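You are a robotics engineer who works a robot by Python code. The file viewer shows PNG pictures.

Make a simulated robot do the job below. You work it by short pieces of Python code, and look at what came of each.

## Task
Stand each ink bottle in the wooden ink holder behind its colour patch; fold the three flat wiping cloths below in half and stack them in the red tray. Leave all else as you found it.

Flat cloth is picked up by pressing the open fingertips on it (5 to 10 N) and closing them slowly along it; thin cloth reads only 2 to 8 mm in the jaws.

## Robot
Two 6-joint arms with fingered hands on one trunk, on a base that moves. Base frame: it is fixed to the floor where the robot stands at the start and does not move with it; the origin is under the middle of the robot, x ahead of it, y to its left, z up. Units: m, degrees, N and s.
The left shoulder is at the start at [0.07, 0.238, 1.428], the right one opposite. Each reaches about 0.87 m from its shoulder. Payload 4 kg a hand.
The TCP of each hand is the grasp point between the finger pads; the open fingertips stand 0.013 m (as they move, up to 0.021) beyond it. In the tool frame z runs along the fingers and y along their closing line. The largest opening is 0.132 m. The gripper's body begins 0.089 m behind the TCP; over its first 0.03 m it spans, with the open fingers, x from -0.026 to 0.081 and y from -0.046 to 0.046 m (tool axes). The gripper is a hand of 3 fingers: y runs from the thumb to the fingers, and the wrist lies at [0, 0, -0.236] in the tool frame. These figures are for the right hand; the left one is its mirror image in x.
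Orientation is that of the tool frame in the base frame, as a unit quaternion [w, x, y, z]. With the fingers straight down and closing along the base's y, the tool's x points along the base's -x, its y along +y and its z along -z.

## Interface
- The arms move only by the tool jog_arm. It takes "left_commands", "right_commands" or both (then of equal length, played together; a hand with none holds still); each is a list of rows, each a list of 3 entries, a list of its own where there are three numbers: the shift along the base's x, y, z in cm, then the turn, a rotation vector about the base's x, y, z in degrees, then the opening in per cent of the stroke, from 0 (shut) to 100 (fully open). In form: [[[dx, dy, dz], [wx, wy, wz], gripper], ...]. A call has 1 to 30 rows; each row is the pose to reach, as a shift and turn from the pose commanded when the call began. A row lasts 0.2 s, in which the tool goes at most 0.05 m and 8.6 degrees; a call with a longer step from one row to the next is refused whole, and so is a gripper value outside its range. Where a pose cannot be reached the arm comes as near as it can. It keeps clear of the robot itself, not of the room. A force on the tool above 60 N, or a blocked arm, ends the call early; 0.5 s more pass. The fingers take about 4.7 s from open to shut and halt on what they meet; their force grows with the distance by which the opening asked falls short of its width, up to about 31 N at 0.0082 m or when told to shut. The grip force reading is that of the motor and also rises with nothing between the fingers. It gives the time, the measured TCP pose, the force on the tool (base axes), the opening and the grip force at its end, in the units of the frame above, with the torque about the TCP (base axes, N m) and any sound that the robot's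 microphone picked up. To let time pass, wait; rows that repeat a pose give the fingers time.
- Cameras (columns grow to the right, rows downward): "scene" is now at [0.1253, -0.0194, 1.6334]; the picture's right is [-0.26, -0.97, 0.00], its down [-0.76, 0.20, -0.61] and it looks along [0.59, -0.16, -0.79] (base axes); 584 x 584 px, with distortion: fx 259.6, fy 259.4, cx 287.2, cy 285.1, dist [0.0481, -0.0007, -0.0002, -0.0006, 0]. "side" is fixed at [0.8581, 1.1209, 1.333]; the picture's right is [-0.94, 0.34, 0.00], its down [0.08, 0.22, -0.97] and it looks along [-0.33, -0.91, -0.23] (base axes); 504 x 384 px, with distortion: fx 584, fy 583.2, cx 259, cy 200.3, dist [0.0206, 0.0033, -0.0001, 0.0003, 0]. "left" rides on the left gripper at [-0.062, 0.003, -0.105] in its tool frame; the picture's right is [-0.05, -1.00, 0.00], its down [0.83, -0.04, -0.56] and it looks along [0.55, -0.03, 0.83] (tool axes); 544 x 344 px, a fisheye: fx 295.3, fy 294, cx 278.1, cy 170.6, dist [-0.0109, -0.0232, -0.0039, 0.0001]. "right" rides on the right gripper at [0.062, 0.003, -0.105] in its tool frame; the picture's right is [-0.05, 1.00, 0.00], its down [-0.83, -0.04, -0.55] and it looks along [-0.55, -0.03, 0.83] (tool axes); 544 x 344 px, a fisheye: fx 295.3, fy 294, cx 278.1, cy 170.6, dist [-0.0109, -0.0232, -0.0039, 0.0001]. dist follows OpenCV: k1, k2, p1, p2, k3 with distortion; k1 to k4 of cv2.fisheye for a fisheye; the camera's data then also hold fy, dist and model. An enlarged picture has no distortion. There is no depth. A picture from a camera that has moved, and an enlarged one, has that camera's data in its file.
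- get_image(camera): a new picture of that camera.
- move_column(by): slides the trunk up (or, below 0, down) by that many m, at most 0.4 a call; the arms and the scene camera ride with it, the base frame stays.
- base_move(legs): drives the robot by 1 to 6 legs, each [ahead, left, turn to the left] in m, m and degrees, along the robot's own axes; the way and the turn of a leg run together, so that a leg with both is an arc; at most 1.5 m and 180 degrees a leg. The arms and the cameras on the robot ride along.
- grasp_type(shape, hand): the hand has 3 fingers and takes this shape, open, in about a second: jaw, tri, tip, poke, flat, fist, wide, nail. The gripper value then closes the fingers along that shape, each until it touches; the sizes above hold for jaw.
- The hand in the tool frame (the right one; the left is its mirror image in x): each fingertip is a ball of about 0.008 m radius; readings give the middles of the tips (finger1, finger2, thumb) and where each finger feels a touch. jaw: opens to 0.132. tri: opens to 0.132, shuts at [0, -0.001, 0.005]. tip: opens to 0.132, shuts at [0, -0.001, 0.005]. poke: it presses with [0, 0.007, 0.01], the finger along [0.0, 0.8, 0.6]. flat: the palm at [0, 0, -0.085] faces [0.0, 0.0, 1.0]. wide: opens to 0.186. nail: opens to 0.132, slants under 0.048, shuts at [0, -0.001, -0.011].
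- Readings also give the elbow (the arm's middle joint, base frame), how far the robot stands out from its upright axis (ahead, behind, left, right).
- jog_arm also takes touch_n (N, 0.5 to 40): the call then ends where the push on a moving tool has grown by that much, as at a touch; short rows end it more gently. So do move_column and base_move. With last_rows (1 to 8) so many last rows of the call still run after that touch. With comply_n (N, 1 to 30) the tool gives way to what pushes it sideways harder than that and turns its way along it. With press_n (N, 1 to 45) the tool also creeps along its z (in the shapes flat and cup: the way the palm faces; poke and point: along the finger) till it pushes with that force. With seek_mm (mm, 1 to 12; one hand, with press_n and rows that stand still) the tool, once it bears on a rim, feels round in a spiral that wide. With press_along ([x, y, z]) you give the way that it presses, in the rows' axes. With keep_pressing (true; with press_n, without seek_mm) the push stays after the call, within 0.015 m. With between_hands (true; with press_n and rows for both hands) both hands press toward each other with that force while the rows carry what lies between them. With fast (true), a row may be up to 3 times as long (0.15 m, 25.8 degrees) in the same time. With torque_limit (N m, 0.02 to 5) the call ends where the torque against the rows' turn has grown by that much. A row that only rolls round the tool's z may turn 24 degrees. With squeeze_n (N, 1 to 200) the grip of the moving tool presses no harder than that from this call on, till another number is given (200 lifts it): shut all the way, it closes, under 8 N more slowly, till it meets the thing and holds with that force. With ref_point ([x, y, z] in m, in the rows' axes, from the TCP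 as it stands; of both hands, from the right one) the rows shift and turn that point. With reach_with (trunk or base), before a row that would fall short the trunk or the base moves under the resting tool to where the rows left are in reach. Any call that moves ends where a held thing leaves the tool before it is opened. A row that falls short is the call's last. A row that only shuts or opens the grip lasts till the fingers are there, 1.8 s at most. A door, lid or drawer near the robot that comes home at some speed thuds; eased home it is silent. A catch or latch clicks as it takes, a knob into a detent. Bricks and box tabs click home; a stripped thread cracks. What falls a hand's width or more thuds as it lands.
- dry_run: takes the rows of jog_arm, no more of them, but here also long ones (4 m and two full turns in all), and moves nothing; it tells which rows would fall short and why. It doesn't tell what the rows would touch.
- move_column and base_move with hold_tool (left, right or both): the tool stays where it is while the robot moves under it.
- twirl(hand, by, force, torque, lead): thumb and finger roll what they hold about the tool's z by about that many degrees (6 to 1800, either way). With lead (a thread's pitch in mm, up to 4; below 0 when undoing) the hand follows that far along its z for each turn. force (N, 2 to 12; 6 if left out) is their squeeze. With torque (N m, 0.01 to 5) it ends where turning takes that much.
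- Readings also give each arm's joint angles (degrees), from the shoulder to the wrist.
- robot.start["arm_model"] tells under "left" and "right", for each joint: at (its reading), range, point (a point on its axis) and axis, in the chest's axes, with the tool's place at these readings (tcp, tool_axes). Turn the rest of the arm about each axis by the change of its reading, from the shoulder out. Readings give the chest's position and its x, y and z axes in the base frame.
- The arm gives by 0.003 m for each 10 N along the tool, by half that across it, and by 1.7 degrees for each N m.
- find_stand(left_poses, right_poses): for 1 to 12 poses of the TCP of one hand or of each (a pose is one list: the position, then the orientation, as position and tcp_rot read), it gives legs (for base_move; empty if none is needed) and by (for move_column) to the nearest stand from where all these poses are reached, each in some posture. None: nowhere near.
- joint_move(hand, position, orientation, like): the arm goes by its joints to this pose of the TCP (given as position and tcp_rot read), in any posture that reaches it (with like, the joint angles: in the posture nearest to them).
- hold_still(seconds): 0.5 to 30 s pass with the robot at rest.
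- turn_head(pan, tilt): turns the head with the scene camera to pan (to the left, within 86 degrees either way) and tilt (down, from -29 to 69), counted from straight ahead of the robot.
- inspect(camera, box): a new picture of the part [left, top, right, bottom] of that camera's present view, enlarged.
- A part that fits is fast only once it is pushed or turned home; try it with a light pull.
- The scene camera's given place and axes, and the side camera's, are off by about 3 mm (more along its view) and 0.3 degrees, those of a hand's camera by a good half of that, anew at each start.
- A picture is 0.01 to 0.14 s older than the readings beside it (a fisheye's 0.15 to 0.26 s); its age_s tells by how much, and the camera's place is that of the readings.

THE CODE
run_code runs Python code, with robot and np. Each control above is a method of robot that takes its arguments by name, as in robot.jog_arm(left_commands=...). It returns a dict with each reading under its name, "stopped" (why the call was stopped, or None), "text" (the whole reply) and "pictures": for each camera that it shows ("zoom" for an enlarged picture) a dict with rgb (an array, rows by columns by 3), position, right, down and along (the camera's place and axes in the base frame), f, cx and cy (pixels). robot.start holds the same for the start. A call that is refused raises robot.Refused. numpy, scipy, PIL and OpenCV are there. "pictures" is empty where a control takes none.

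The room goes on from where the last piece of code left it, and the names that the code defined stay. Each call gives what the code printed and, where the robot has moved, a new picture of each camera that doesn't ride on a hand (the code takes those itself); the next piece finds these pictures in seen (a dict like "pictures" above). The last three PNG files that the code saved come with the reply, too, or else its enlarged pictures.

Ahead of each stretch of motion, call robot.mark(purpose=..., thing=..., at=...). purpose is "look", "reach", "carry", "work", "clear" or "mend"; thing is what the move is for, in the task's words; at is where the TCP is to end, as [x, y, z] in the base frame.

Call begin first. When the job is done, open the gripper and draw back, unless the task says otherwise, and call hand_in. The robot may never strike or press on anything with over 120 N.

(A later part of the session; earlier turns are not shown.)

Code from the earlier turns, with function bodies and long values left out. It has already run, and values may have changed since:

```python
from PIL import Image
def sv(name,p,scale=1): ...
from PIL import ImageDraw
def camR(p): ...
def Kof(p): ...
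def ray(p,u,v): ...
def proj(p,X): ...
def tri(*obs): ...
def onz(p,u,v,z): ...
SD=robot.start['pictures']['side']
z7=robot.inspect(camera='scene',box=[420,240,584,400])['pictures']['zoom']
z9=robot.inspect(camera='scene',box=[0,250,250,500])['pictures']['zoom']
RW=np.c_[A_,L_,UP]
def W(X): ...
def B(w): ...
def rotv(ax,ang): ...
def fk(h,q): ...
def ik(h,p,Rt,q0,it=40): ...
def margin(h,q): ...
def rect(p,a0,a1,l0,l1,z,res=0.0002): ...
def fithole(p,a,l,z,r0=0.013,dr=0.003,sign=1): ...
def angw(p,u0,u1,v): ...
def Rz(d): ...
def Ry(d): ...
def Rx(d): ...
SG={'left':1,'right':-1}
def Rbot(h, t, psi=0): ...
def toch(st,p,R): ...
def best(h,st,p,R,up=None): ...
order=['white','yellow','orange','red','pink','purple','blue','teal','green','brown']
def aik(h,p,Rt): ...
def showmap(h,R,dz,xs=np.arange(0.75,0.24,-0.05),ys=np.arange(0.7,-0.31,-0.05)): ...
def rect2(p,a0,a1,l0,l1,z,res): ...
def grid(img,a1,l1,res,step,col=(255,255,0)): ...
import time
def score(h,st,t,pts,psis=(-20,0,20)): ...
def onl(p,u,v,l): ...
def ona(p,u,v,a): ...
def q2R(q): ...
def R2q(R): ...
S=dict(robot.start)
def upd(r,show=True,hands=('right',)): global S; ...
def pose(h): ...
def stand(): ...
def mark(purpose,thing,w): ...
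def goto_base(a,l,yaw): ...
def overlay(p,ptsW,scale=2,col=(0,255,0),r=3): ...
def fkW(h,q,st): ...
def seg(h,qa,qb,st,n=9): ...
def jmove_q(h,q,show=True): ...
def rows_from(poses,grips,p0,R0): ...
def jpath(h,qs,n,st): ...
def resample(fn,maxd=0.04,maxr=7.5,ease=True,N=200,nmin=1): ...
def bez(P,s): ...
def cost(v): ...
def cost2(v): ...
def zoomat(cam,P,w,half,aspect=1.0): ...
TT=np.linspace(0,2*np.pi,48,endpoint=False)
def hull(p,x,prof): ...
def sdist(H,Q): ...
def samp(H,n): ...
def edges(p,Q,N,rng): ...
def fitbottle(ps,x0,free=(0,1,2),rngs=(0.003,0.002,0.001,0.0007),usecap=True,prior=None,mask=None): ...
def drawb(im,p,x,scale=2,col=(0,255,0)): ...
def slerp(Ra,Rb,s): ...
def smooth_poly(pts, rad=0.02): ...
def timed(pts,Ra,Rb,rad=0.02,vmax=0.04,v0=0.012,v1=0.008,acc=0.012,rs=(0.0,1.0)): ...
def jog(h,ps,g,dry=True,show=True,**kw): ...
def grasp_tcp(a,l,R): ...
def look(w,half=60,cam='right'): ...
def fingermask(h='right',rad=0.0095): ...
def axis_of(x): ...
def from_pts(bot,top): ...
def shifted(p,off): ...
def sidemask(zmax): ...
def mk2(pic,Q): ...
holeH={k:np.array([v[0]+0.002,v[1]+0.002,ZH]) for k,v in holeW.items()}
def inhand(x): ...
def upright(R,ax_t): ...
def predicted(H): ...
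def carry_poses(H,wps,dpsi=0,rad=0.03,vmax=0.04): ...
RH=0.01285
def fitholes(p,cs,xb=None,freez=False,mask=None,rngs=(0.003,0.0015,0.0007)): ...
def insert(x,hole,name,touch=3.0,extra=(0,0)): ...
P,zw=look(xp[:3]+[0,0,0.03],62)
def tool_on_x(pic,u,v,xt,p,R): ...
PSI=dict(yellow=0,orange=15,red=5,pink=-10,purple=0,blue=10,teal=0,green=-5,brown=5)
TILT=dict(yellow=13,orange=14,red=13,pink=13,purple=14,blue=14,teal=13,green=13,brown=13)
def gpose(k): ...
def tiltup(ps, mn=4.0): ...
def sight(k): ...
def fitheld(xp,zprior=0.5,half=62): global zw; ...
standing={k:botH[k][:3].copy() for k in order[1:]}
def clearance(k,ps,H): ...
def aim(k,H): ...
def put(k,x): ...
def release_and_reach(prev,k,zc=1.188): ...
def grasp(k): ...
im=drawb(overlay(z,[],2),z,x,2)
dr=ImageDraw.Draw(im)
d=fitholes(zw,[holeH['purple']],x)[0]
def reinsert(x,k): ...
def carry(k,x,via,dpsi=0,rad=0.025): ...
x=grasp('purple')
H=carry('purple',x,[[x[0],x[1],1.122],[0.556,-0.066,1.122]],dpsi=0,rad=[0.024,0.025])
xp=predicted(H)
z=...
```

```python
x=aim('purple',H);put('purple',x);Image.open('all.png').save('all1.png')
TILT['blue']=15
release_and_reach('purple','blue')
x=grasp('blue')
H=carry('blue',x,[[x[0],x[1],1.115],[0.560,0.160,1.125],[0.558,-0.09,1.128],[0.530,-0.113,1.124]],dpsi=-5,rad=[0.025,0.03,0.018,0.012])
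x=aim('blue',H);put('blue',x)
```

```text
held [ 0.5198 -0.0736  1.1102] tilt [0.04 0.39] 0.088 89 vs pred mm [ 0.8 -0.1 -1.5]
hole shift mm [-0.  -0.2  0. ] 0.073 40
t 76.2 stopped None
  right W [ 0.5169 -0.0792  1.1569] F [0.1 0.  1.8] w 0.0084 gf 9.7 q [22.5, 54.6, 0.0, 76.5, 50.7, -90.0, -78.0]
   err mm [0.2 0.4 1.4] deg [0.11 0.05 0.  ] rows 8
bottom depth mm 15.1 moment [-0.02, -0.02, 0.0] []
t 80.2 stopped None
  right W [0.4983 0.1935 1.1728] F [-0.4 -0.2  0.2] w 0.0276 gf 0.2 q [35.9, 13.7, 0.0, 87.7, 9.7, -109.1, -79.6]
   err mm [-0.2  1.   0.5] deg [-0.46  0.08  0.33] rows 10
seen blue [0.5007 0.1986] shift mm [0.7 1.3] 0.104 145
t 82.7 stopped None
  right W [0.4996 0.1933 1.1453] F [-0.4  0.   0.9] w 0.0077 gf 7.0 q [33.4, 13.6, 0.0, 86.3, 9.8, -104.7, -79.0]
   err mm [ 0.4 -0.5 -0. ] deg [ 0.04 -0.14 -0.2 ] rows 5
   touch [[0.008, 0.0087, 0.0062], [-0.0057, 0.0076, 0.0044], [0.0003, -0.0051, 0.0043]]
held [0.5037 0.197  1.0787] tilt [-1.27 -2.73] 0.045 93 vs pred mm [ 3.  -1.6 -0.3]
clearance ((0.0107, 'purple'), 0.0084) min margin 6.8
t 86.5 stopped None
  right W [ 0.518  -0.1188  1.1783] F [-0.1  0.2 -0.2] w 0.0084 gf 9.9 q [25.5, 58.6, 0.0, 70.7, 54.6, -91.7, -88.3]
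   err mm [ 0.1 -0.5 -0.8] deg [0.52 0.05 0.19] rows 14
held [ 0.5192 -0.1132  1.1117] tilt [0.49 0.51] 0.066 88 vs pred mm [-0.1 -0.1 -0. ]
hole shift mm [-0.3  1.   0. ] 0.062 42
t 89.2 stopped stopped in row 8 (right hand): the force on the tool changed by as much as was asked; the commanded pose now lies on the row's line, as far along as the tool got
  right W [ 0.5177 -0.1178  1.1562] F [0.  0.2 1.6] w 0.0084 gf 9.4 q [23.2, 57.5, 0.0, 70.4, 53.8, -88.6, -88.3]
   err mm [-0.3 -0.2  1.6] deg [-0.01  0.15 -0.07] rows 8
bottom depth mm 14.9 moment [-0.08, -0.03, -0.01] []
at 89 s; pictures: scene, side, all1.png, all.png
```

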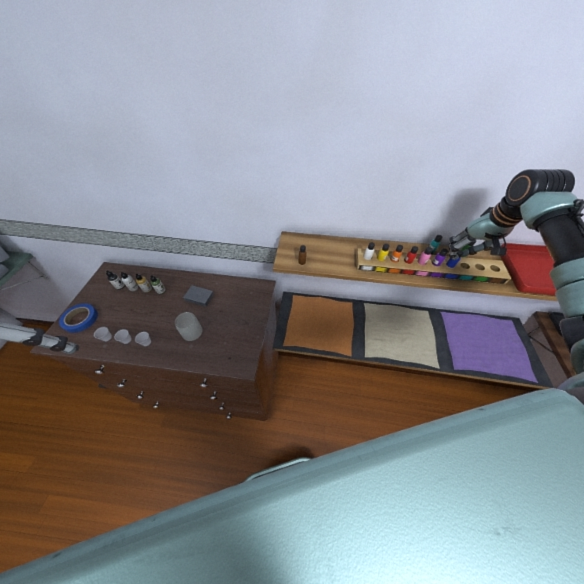

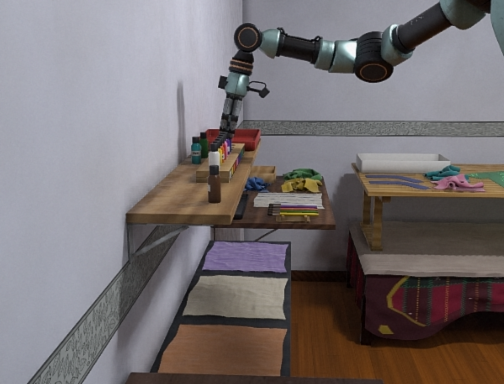

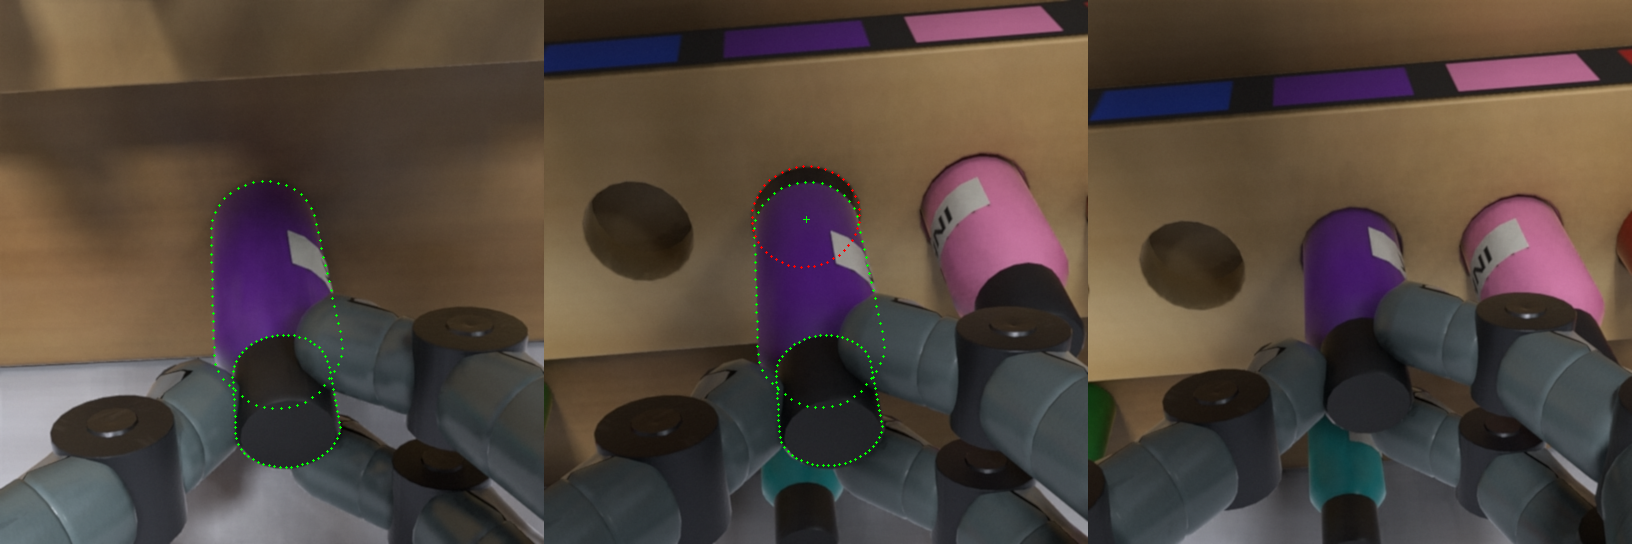

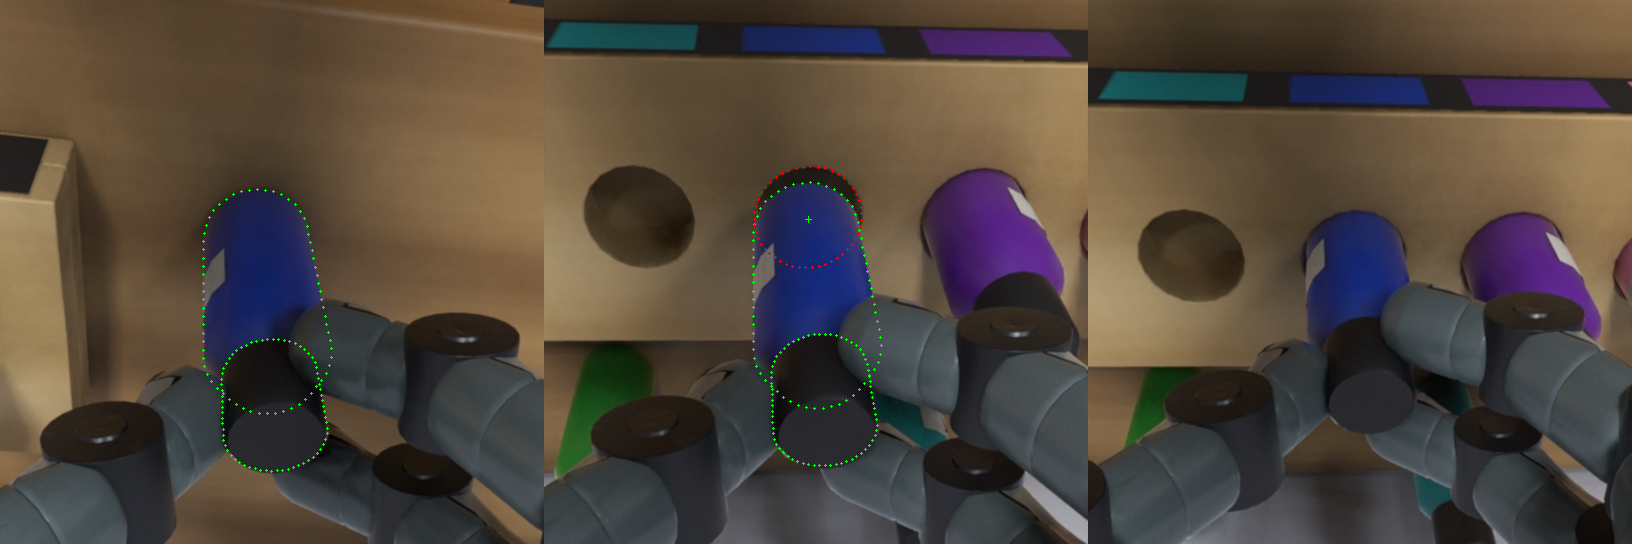

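```python
TILT['teal']=14;TILT['green']=15;PSI['green']=-8
release_and_reach('blue','teal')
x=grasp('teal')
H=carry('teal',x,[[x[0],x[1],1.121],[0.553,-0.146,1.121]],dpsi=0,rad=[0.023,0.02])
x=aim('teal',H);put('teal',x);Image.open('all.png').save('all1.png')
release_and_reach('teal','green')
x=grasp('green')
H=carry('green',x,[[x[0],x[1],1.120],[0.553,-0.191,1.120]],dpsi=5,rad=[0.018,0.015])
x=aim('green',H);put('green',x)
```

```text
t 92.7 stopped None
  right W [ 0.5915 -0.0835  1.1732] F [-0.1  0.2  0. ] w 0.0293 gf 0.0 q [47.8, 42.3, 0.0, 50.3, 28.4, -90.3, -93.4]
   err mm [0.  0.  0.8] deg [-0.29 -0.24  0.19] rows 5
seen teal [ 0.5936 -0.0791] shift mm [-0.  -0.1] 0.08 133
t 95.5 stopped None
  right W [ 0.5918 -0.0831  1.1457] F [-0.4 -0.1  0.2] w 0.0089 gf 7.2 q [46.6, 41.5, 0.0, 47.4, 28.7, -86.6, -93.6]
   err mm [0.4 0.6 0.3] deg [ 0.2  -0.03 -0.34] rows 5
   touch [[0.0077, 0.0092, 0.006], [-0.0062, 0.0077, 0.0038], [-0.0009, -0.0064, 0.0039]]
held [ 0.5963 -0.0798  1.0789] tilt [-1.67 -2.44] 0.049 90 vs pred mm [ 2.8 -0.7 -0.1]
clearance ((0.0149, 'blue'), 0.0084) min margin 21.6
t 97.6 stopped None
  right W [ 0.5173 -0.1571  1.1784] F [-0.1  0.1 -0.1] w 0.0077 gf 6.7 q [26.6, 60.4, 0.0, 65.3, 54.4, -91.1, -88.1]
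   err mm [-0.   0.2 -0.8] deg [-0.04 -0.    0.02] rows 8
held [ 0.5216 -0.1512  1.1108] tilt [ 0.66 -1.96] 0.067 86 vs pred mm [ 2.6  0.7 -0.7]
hole shift mm [-0.5 -0.5  0. ] 0.054 48
t 99.4 stopped None
  right W [ 0.5173 -0.1585  1.1572] F [0.2 0.3 1.6] w 0.0077 gf 7.2 q [28.8, 57.2, 0.0, 61.4, 49.9, -91.5, -90.6]
   err mm [-0.  -0.4  1.6] deg [-0.06 -0.11 -0.02] rows 8
bottom depth mm 14.9 moment [-0.07, 0.01, -0.01] []
t 102.1 stopped None
  right W [ 0.5837 -0.175   1.173 ] F [-0.2  0.1  0.2] w 0.0283 gf 0.0 q [51.0, 48.9, 0.0, 38.7, 30.4, -84.6, -95.7]
   err mm [ 0.1 -0.4  0.7] deg [0.16 0.23 0.25] rows 5
seen green [ 0.5884 -0.1717] shift mm [ 1.9 -1.1] 0.13 133
t 105.0 stopped None
  right W [ 0.5857 -0.176   1.1444] F [-0.1  0.3  1.1] w 0.0089 gf 10.0 q [49.9, 47.8, 0.0, 35.6, 30.0, -80.0, -95.9]
   err mm [ 0.3 -0.2 -0.9] deg [-0.3  -0.19 -0.28] rows 5
   touch [[0.0061, 0.0102, 0.0067], [-0.0059, 0.0081, 0.0041], [-0.0011, -0.0044, 0.0041]]
held [ 0.593  -0.1749  1.0774] tilt [-3.29 -2.77] 0.088 85 vs pred mm [ 4.6 -3.2 -1.6]
clearance ((0.0156, 'teal'), 0.0084) min margin 24.7
t 106.8 stopped None
  right W [ 0.5149 -0.1969  1.1796] F [0.  0.  0.1] w 0.0089 gf 10.1 q [26.6, 63.3, 0.0, 59.5, 57.2, -88.4, -90.7]
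   err mm [-0.2  1.   0.1] deg [0.1  0.02 0.12] rows 7
held [ 0.5182 -0.1914  1.1127] tilt [0.   0.16] 0.067 85 vs pred mm [-0.2 -0.   0.2]
hole shift mm [ 2.  -0.2  0. ] 0.06 32
t 108.9 stopped None
  right W [ 0.5176 -0.1984  1.1554] F [-0.1 -0.4  2.3] w 0.0089 gf 9.8 q [27.0, 61.0, 0.0, 56.2, 55.2, -85.9, -92.7]
   err mm [-0.2  0.   0.6] deg [ 0.01  0.16 -0.11] rows 8
bottom depth mm 15.9 moment [-0.02, -0.02, 0.02] []
at 109 s; pictures: scene, side, all1.png, all.png
```

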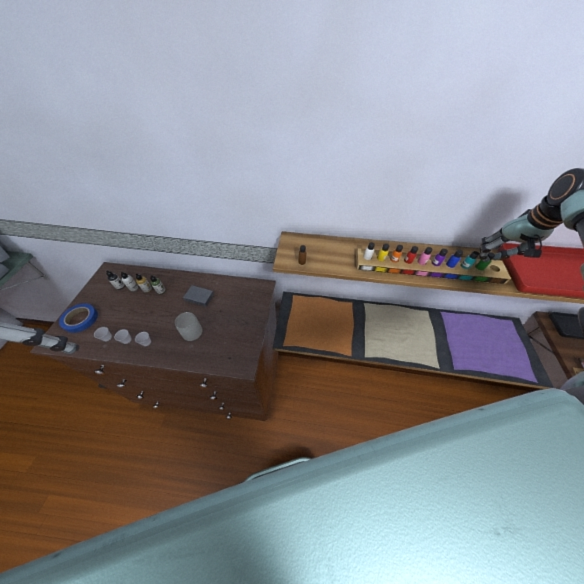

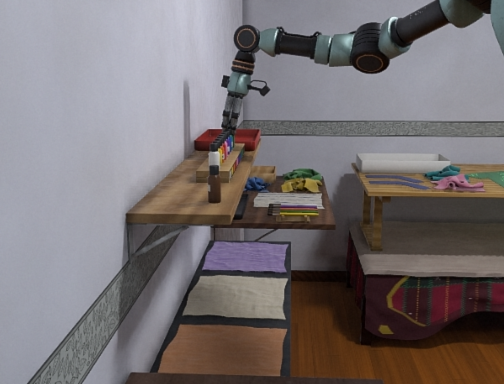

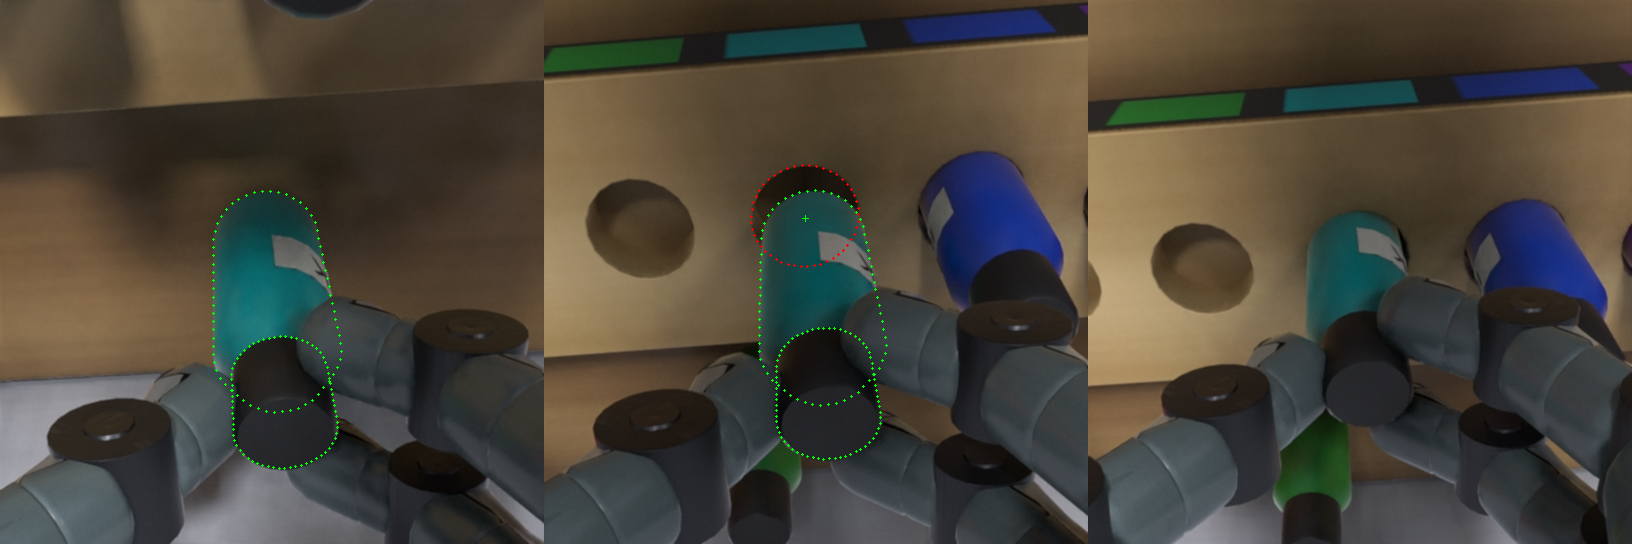

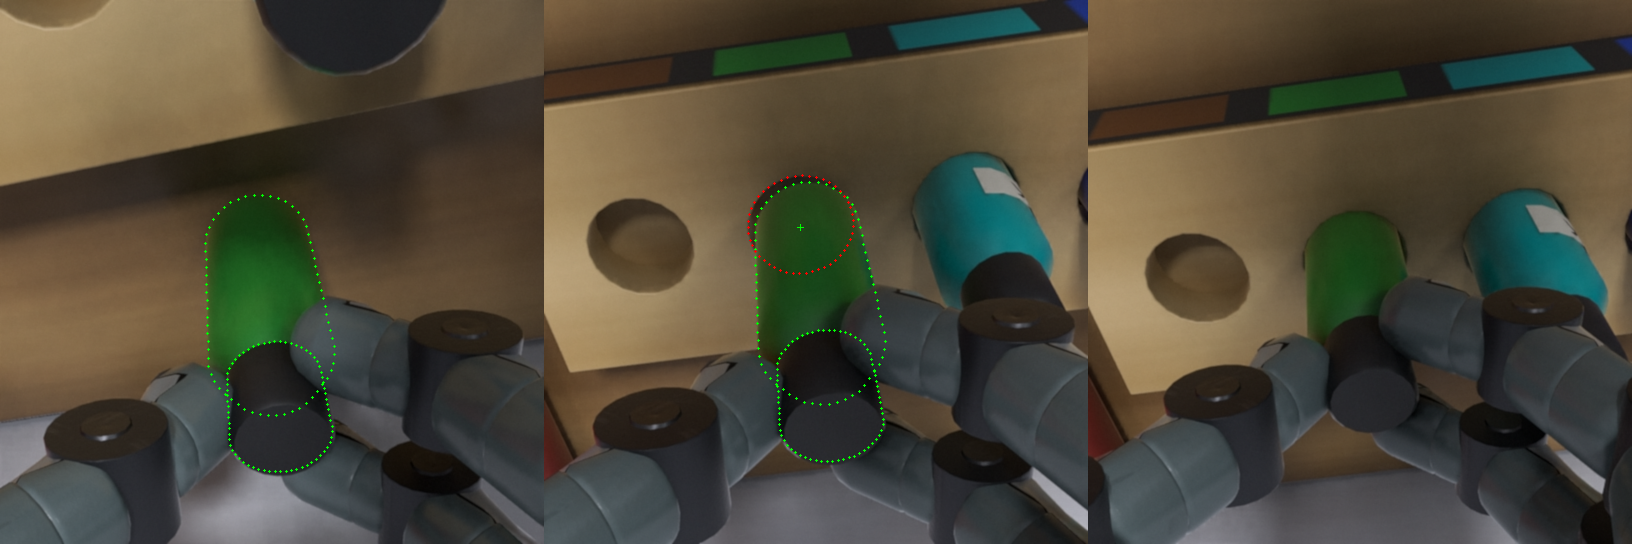

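```python
TILT['brown']=15
release_and_reach('green','brown')
x=grasp('brown')
H=carry('brown',x,[[x[0],x[1],1.112],[0.559,0.170,1.125],[0.558,-0.208,1.128],[0.531,-0.232,1.124]],dpsi=-10,rad=[0.025,0.04,0.018,0.012])
x=aim('brown',H);put('brown',x)
```

```text
t 114.3 stopped None
  right W [0.4918 0.3217 1.1729] F [-0.2  0.   0.4] w 0.03 gf 0.2 q [42.9, -5.2, 0.0, 76.4, -9.6, -104.7, -72.4]
   err mm [0.6 0.3 0.6] deg [ 0.01 -0.25 -0.11] rows 15
seen brown [0.4953 0.326 ] shift mm [ 2.2 -0.1] 0.14 132
t 116.8 stopped None
  right W [0.4936 0.3211 1.1452] F [0.3 0.1 0.8] w 0.0091 gf 6.8 q [41.2, -4.9, 0.0, 74.2, -9.2, -100.8, -72.0]
   err mm [ 0.2 -0.3 -0.1] deg [ 0.01 -0.25 -0.11] rows 5
   touch [[0.0079, 0.0067, 0.0063], [-0.0064, 0.0063, 0.0034], [0.0009, -0.0072, 0.0041]]
held [0.4985 0.3243 1.0787] tilt [ 0.39 -2.42] 0.078 86 vs pred mm [ 3.3 -1.8 -0.3]
clearance ((0.0095, 'green'), 0.0084) min margin 9.1
t 121.9 stopped None
  right W [ 0.5174 -0.2344  1.179 ] F [0.  0.2 0.4] w 0.0091 gf 7.6 q [29.6, 63.4, 0.0, 53.6, 52.9, -86.8, -94.5]
   err mm [-0.6  0.6 -0.1] deg [0.15 0.24 0.16] rows 20
held [ 0.521  -0.2324  1.1118] tilt [-1.34 -0.92] 0.061 87 vs pred mm [ 1.3 -0.6 -0.5]
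hole shift mm [-1.3  0.6  0. ] 0.067 46
t 123.5 stopped stopped in row 5 (right hand): the force on the tool changed by as much as was asked; the commanded pose now lies on the row's line, as far along as the tool got
  right W [ 0.5178 -0.2367  1.17  ] F [-0.2  0.1  1.4] w 0.0091 gf 9.9 q [33.2, 61.6, 0.0, 48.8, 50.9, -87.3, -97.5]
   err mm [ 0.3 -1.  14.9] deg [ 0.03  0.1  -0.08] rows 8
bottom depth mm 1.6 moment [0.08, 0.0, 0.01] []
Traceback (most recent call last):
  File "code44", line 6, in <module>
    x=aim('brown',H);put('brown',x)
                     ~~~^^^^^^^^^^^
  File "code34", line 39, in put
    if depth<0.011: raise RuntimeError('not seated')
                    ^^^^^^^^^^^^^^^^^^^^^^^^^^^^^^^^
RuntimeError: not seated
at 123 s; pictures: scene, side, all.png
```

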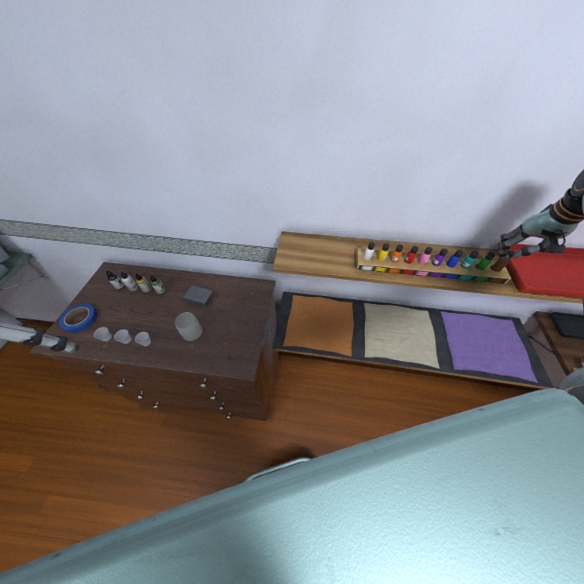

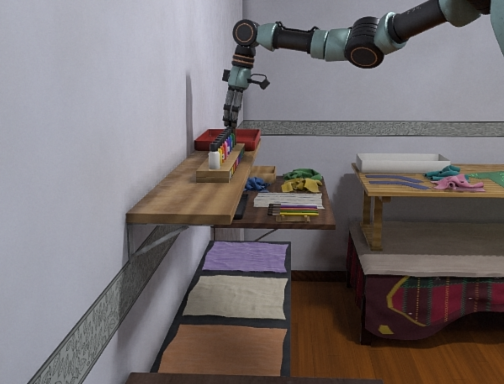

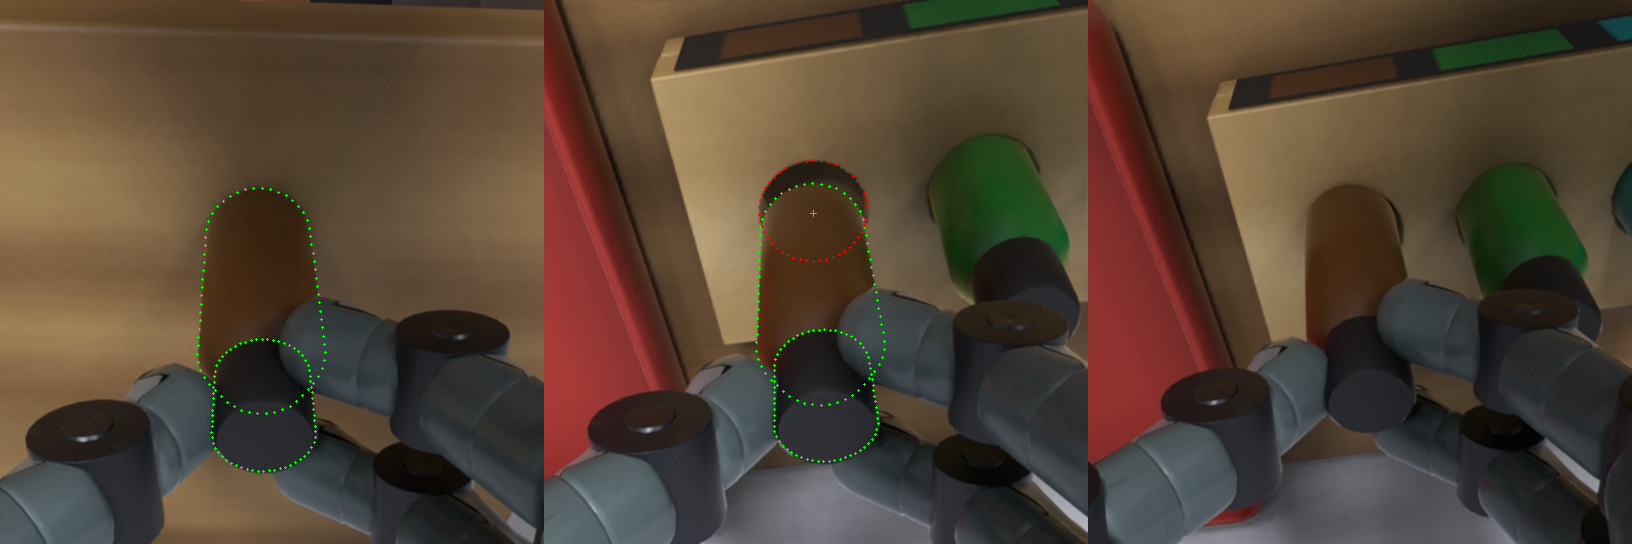

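```python
x,n=fitheld(np.array([0.5203,-0.2328,1.1030,0,0]),0.3,half=62)
print(holeH['brown'])
z=zoomat('right',robot.get_image(camera='right')['pictures']['right'],x[:3],30,1.58)
im=drawb(overlay(z,[],2),z,x,2);dr=ImageDraw.Draw(im)
for u,v in (proj(z,(holeH['brown']+np.c_[RH*np.cos(TT),RH*np.sin(TT),0*TT])@RW.T)+.5)*2-.5:dr.ellipse([u-1,v-1,u+1,v+1],fill=(255,0,0))
im.save('a.png');print(W(S['right_moment']))
```

```text
held [ 0.5189 -0.2344  1.1027] tilt [-1.16  1.83] 0.068 85 vs pred mm [-1.4 -1.6 -0.3]
[ 0.5202 -0.232   1.1044]
[0.0736 0.0313 0.01  ]
at 123 s; pictures: a.png
```

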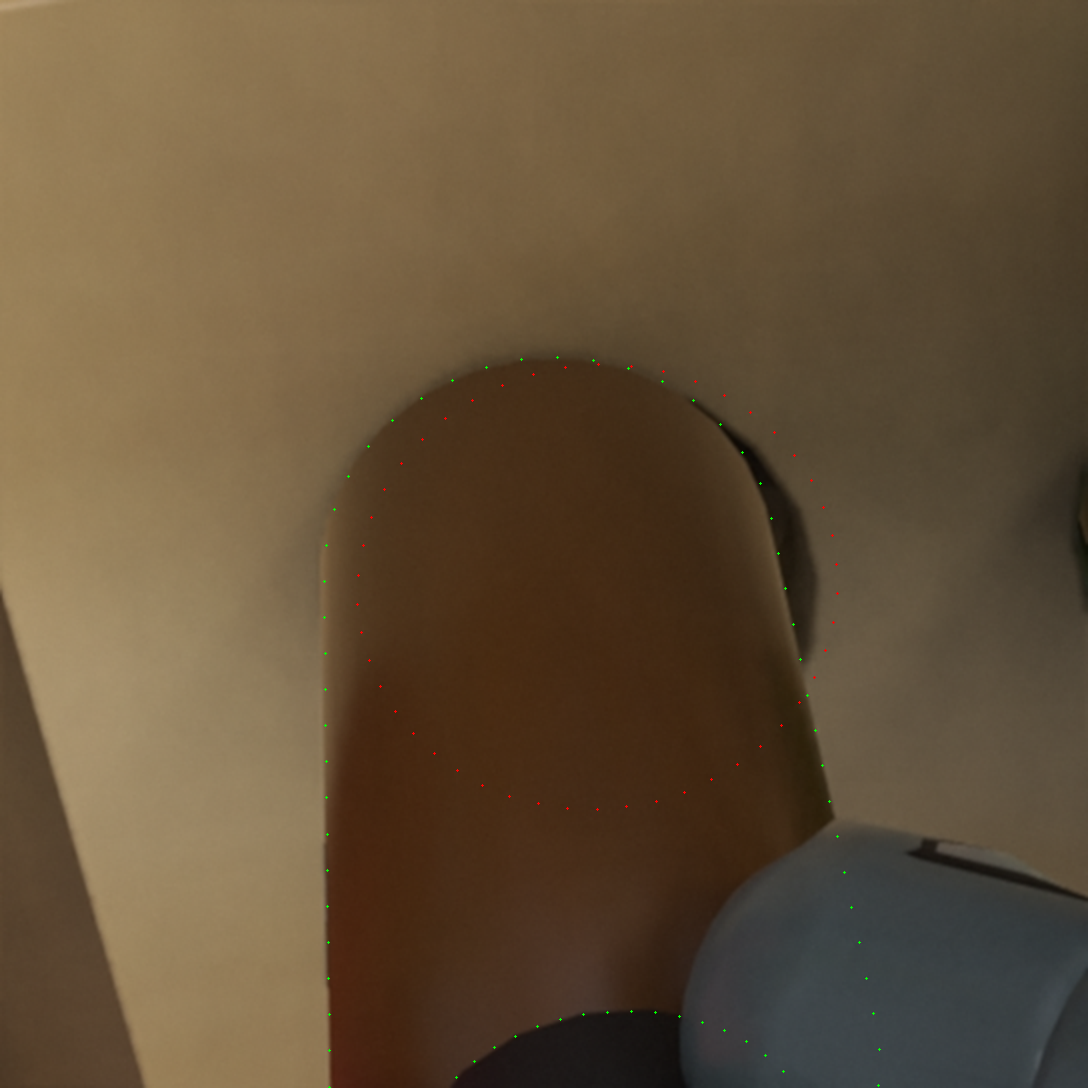

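```python
holeH['brown']=np.array([0.5211,-0.2331,1.1035])
xp=reinsert(x,'brown')
P,z=look(xp[:3]+[0,0,0.03],70);sv('a.png',z)
```

```text
t 126.0 stopped stopped in row 8 (right hand): the force on the tool changed by as much as was asked; the commanded pose now lies on the row's line, as far along as the tool got
  right W [ 0.5174 -0.2364  1.1562] F [-0.2  0.   1.8] w 0.0094 gf 10.1 q [28.7, 62.5, 0.0, 50.1, 55.2, -83.4, -96.7]
   err mm [-0.4  0.4  2.1] deg [-0.42  0.07  0.01] rows 8
depth 14.478054726601464
at 126 s; pictures: scene, side, a.png
```

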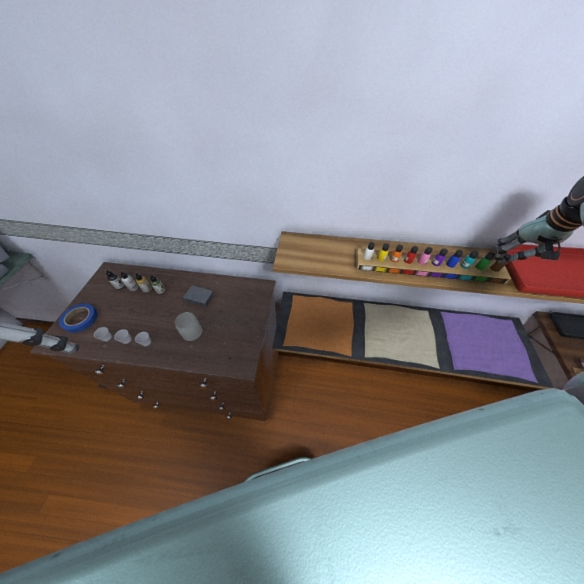

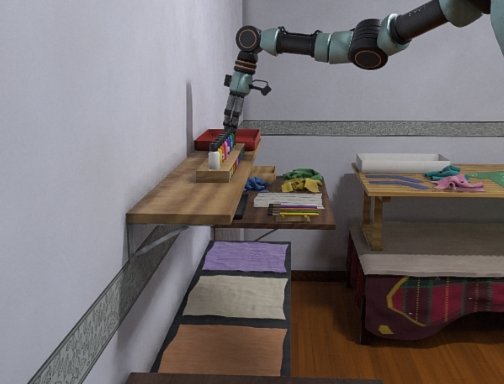

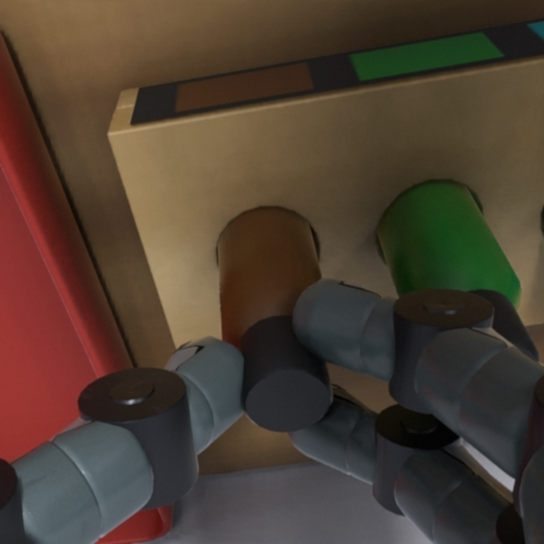

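```python
import re
def probe(qs_list):
    st=stand();qa=np.array(S['right_joint angles']);p0,R0=pose('right')
    ps=jpath('right',[qa,qs_list[0]],8,st)+[fkW('right',np.array(q,float),st)[:2] for q in qs_list[1:]]
    t=robot.dry_run(right_commands=rows_from(ps,[0]*len(ps),p0,R0))['text'].split('\n')[0]
    m=re.search(r'\(row (\d+): ([^;]*)',t)
    return ('ok',) if not m else (qs_list[max(0,int(m.group(1))-8)][1],m.group(2))
for q1 in (0,15,25,35,45,55,65):
    print(q1,[probe([[q1,q2,0,q4,-10,-85,0] for q2 in np.arange(6,-23,-1.5)]) for q4 in (45,90)])
zt=robot.inspect(camera='side',box=[190,115,275,180])['pictures']['zoom']
zc=robot.inspect(camera='scene',box=[275,285,375,385])['pictures']['zoom'];sv('a.png',zc,2)
sv('b.png',np.vstack([grid(rect2(z7,0.42,0.66,-0.62,-0.24,1.112,0.0004),0.66,-0.24,0.0004,0.02),grid(rect2(z7,0.42,0.66,-0.62,-0.24,1.084,0.0004),0.66,-0.24,0.0004,0.02)]))
Sn=robot.get_image(camera='scene')['pictures']['scene']
print('drawers',W(tri((z9,332,432),(Sn,256,378))[0]),W(tri((z9,446,145),(Sn,276,282))[0]))
```

```text
0 [(np.float64(-10.5), "the arm would meet the robot's body"), (np.float64(-10.5), "the arm would meet the robot's body")]
15 [(np.float64(-10.5), "the arm would meet the robot's body"), (np.float64(-10.5), "the arm would meet the robot's body")]
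25 [(np.float64(-12.0), "the arm would meet the robot's body"), (np.float64(-12.0), "the arm would meet the robot's body")]
35 [(np.float64(-15.0), "the arm would meet the robot's body"), (np.float64(-15.0), "the arm would meet the robot's body")]
45 [(np.float64(-18.0), "the arm would meet the robot's body"), (np.float64(-18.0), "the arm would meet the robot's body")]
55 [(np.float64(-21.0), "the arm would meet the robot's body"), (np.float64(-21.0), "the arm would meet the robot's body")]
65 [(np.float64(-22.5), "the arm would meet the robot's body"), (np.float64(-22.5), "the arm would meet the robot's body")]
drawers [0.1973 0.4379 0.7969] [0.5897 0.4337 0.8265]
at 126 s; pictures: scene, side, a.png, b.png
```

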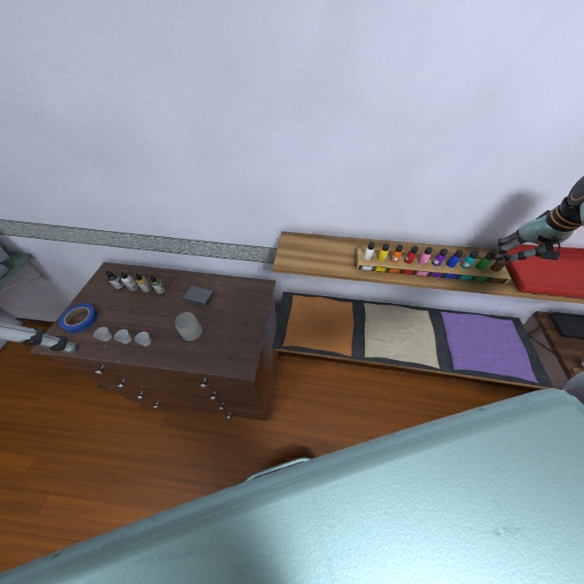

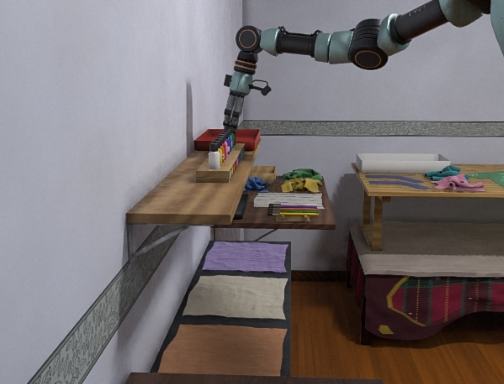

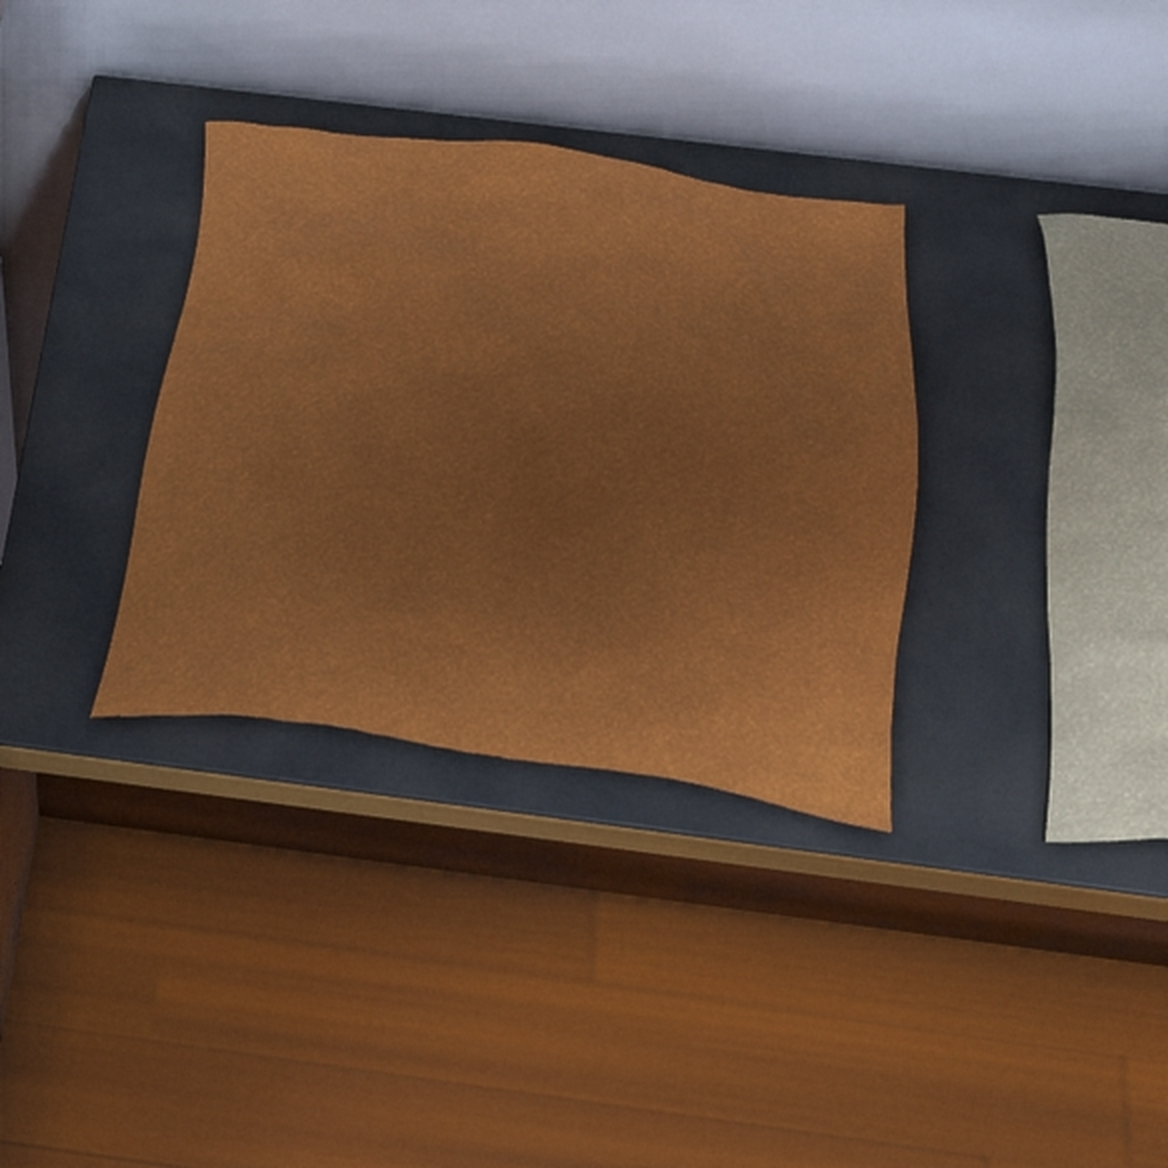

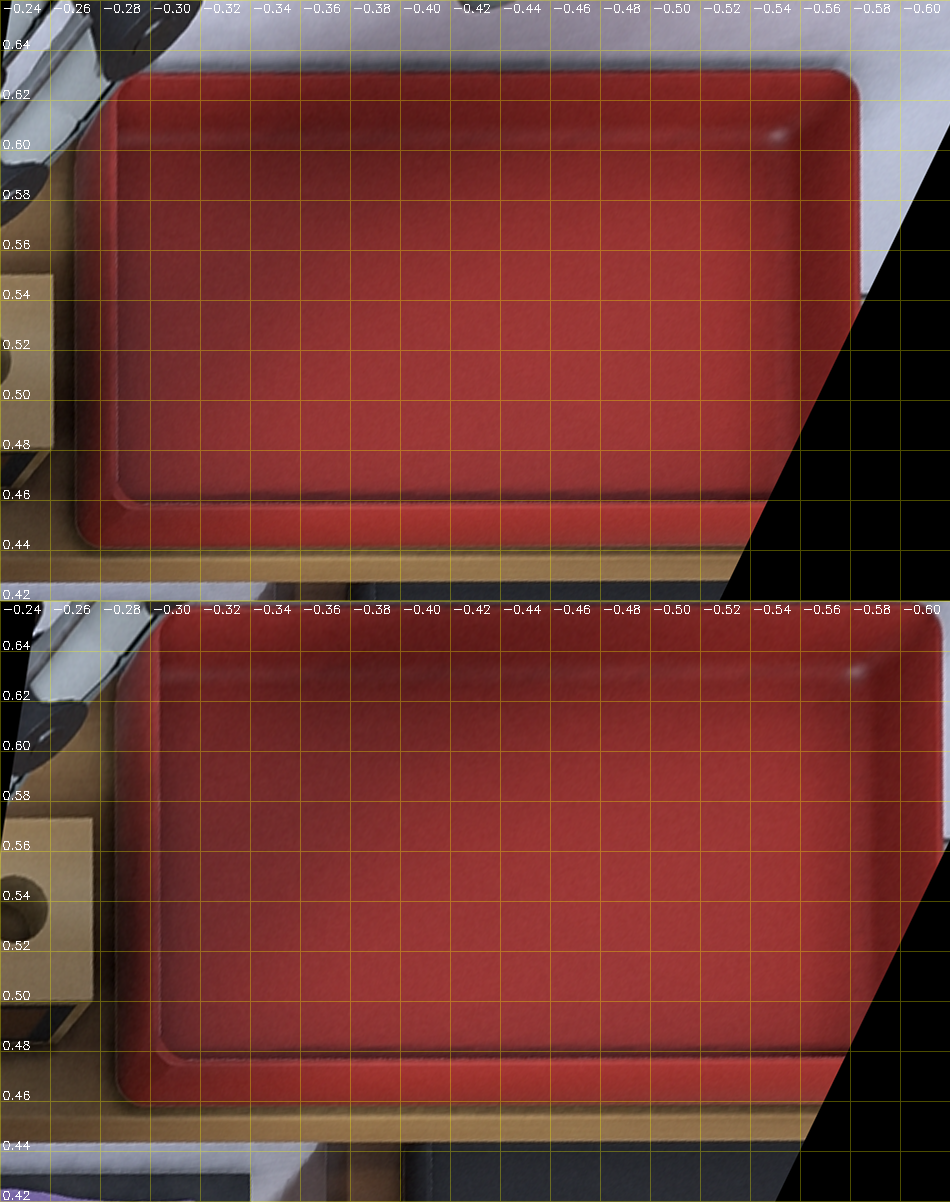

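```python
RC0=np.c_[[0,1,0],[1,0,0],[0,0,-1.]]
def Rc(h,tilt=0,lean=0): return Ry(-tilt)@Rx(-SG[h]*lean)@RC0
print(Rc('right',0,20)[:,2],Rc('right',30,0)[:,2])
def q2min(q1): return np.interp(q1,[15,25,35,45,55,65],[-9,-10.5,-13.5,-16.5,-19.5,-21])
def marg(h,st,p,R):
    qs=[q for q in aik(h,*toch(st,p,R)) if q[1]<90 and abs(q[4])<90]
    if not qs:return -99,None
    q=qs[0];return min(margin(h,q),(q[1]-q2min(q[0]))*2,q[3]-25),q
HS=0.108
def shelfclear(h,st,q):
    x,R,P=fkW(h,q,st);E=np.array([0.453,1.059]);pts=np.vstack([np.linspace(P[3],P[5],20),np.linspace(P[5],x,20)])
    rad=np.r_[np.full(20,0.05),np.linspace(0.05,0.045,12),np.linspace(0.05,0.012,8)]
    dx=np.maximum(0,0.453-pts[:,0]);dz=np.maximum(np.maximum(0,1.059-pts[:,2]),pts[:,2]-1.112)
    return (np.hypot(dx,dz)-rad).min()
for a0 in (-0.10,-0.13,-0.15,-0.17):
  for z in (1.05,1.1,1.15,1.2,1.25):
    st=(a0,0,0,z);o=[]
    for (a,zz,t,ln) in ((0.485,0.735,0,0),(0.485,0.755,0,0),(0.41,0.77,0,0),(0.41,0.77,10,10),(0.47,0.87,28,15),(0.40,0.88,10,15),(0.40,0.88,25,20),(0.40,0.88,25,25)):
        m,q=marg('right',st,(a,-HS,zz),Rc('right',t,ln));o.append('%4.0f/%3.0f'%(m,shelfclear('right',st,q)*1000 if q is not None else -1))
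    print(a0,z,' '.join(o))
print('tray')
for a0 in (-0.10,-0.13,-0.15):
  for z in (1.40,1.45,1.49):
    st=(a0,0,0,z);o=[]
    for (a,zz,t,ln) in ((0.40,1.25,25,20),(0.40,1.25,35,25),(0.60,1.24,40,0),(0.60,1.24,40,10),(0.50,1.12,30,0),(0.50,1.12,30,10),(0.50,1.12,45,15),(0.58,1.10,10,0),(0.50,1.10,0,0)):
        m,q=marg('right',st,(a,-HS,zz),Rc('right',t,ln));o.append('%4.0f'%m)
    print(a0,z,' '.join(o))
```

```text
[ 0.      0.342  -0.9397] [ 0.5    0.    -0.866]
-0.1 1.05   -4/ 37   -6/ 17  -24/ 17  -21/ 52   -8/ 26  -27/ 36  -17/ 77  -15/ 76
-0.1 1.1   -5/ 37   -4/ 17  -25/ 17  -21/ 52  -12/ 25  -21/ 35  -15/ 77   -8/ 76
-0.1 1.15   -4/ 37   -4/ 17  -25/ 17  -20/ 52  -14/ 25  -14/ 35  -16/ 77   -2/ 76
-0.1 1.2   -3/ 37   -3/ 17  -22/ 17  -16/ 52  -13/ 25  -14/ 35  -13/ 76   -1/ 76
-0.1 1.25    0/ 31   -1/ 14  -19/ 17  -13/ 52  -11/ 25  -13/ 35  -10/ 76    1/ 76
-0.13 1.05    1/ 37   -2/ 17  -15/ 17  -12/ 52   -2/ 25  -23/ 36  -13/ 77  -11/ 76
-0.13 1.1    3/ 37    3/ 17  -16/ 17  -14/ 52   -4/ 25  -17/ 35   -7/ 77   -4/ 76
-0.13 1.15    3/ 37    3/ 17  -16/ 17  -13/ 52   -7/ 25  -11/ 35   -9/ 76    2/ 76
-0.13 1.2    5/ 34    4/ 17  -15/ 17  -11/ 52   -7/ 25   -8/ 35   -9/ 76    2/ 76
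-0.13 1.25    7/ 25    7/ 10  -13/ 17   -9/ 52   -6/ 25   -8/ 35   -6/ 76    4/ 76
-0.15 1.05    4/ 37    2/ 17  -11/ 17   -7/ 52    1/ 25  -21/ 36  -11/ 77   -9/ 76
-0.15 1.1    8/ 37    8/ 17  -11/ 17   -9/ 52    0/ 25  -15/ 35   -4/ 77   -2/ 76
-0.15 1.15    9/ 37    8/ 17  -11/ 17   -9/ 52   -3/ 25   -9/ 35   -5/ 76    5/ 76
-0.15 1.2    9/ 30   10/ 14  -10/ 17   -8/ 52   -4/ 25   -4/ 35   -5/ 76    4/ 76
-0.15 1.25  -99/ -1   -6/  2   -8/ 17   -6/ 52   -3/ 25   -4/ 35   -4/ 76    5/ 76
-0.17 1.05    9/ 37    6/ 17   -9/ 17   -4/ 52    3/ 25  -18/ 35   -8/ 77   -6/ 76
-0.17 1.1   10/ 37   10/ 17   -5/ 17   -4/ 52    4/ 25  -12/ 35   -2/ 77   -0/ 76
-0.17 1.15    7/ 33   10/ 16   -6/ 17   -5/ 52    2/ 25   -6/ 35   -2/ 76    7/ 76
-0.17 1.2  -99/ -1   -5/  6   -5/ 17   -4/ 52    0/ 25    1/ 35   -2/ 76    7/ 76
-0.17 1.25  -99/ -1  -99/ -1   -3/ 17   -3/ 52   -0/ 25   -1/ 35   -2/ 76    6/ 76
tray
-0.1 1.4  -20  -11   -8    4  -35  -18  -19    9   -4
-0.1 1.45  -14   -7  -12    1  -33  -17  -15    9   -1
-0.1 1.49  -16   -7  -13   -1  -31  -16  -12    9   -1
-0.13 1.4  -16   -7   -0   10  -25  -10  -12   10    1
-0.13 1.45   -9   -1   -4    7  -25  -11  -11    9    7
-0.13 1.49   -9   -2   -5    6  -23  -10   -9   -2    7
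-0.15 1.4  -13   -4    5   11  -18   -5   -8   -9    6
-0.15 1.45   -7    2    1   11  -19   -6   -7  -99   10
-0.15 1.49   -4    1   -0   10  -18   -6   -6  -99   10
at 126 s; pictures: none, as the robot has not moved
```

```python
pl2=robot.get_image(camera='left')['pictures']['left'];sv('a.png',pl2,2)
sv('b.png',grid(rect2(pl2,-1.3,0.5,-1.3,1.0,0,0.0025),0.5,1.0,0.0025,0.1))
print('drawer top',onl(SD,300,373,0.436))
```

```text
drawer top [0.3302 0.436  0.8004]
at 126 s; pictures: a.png, b.png
```

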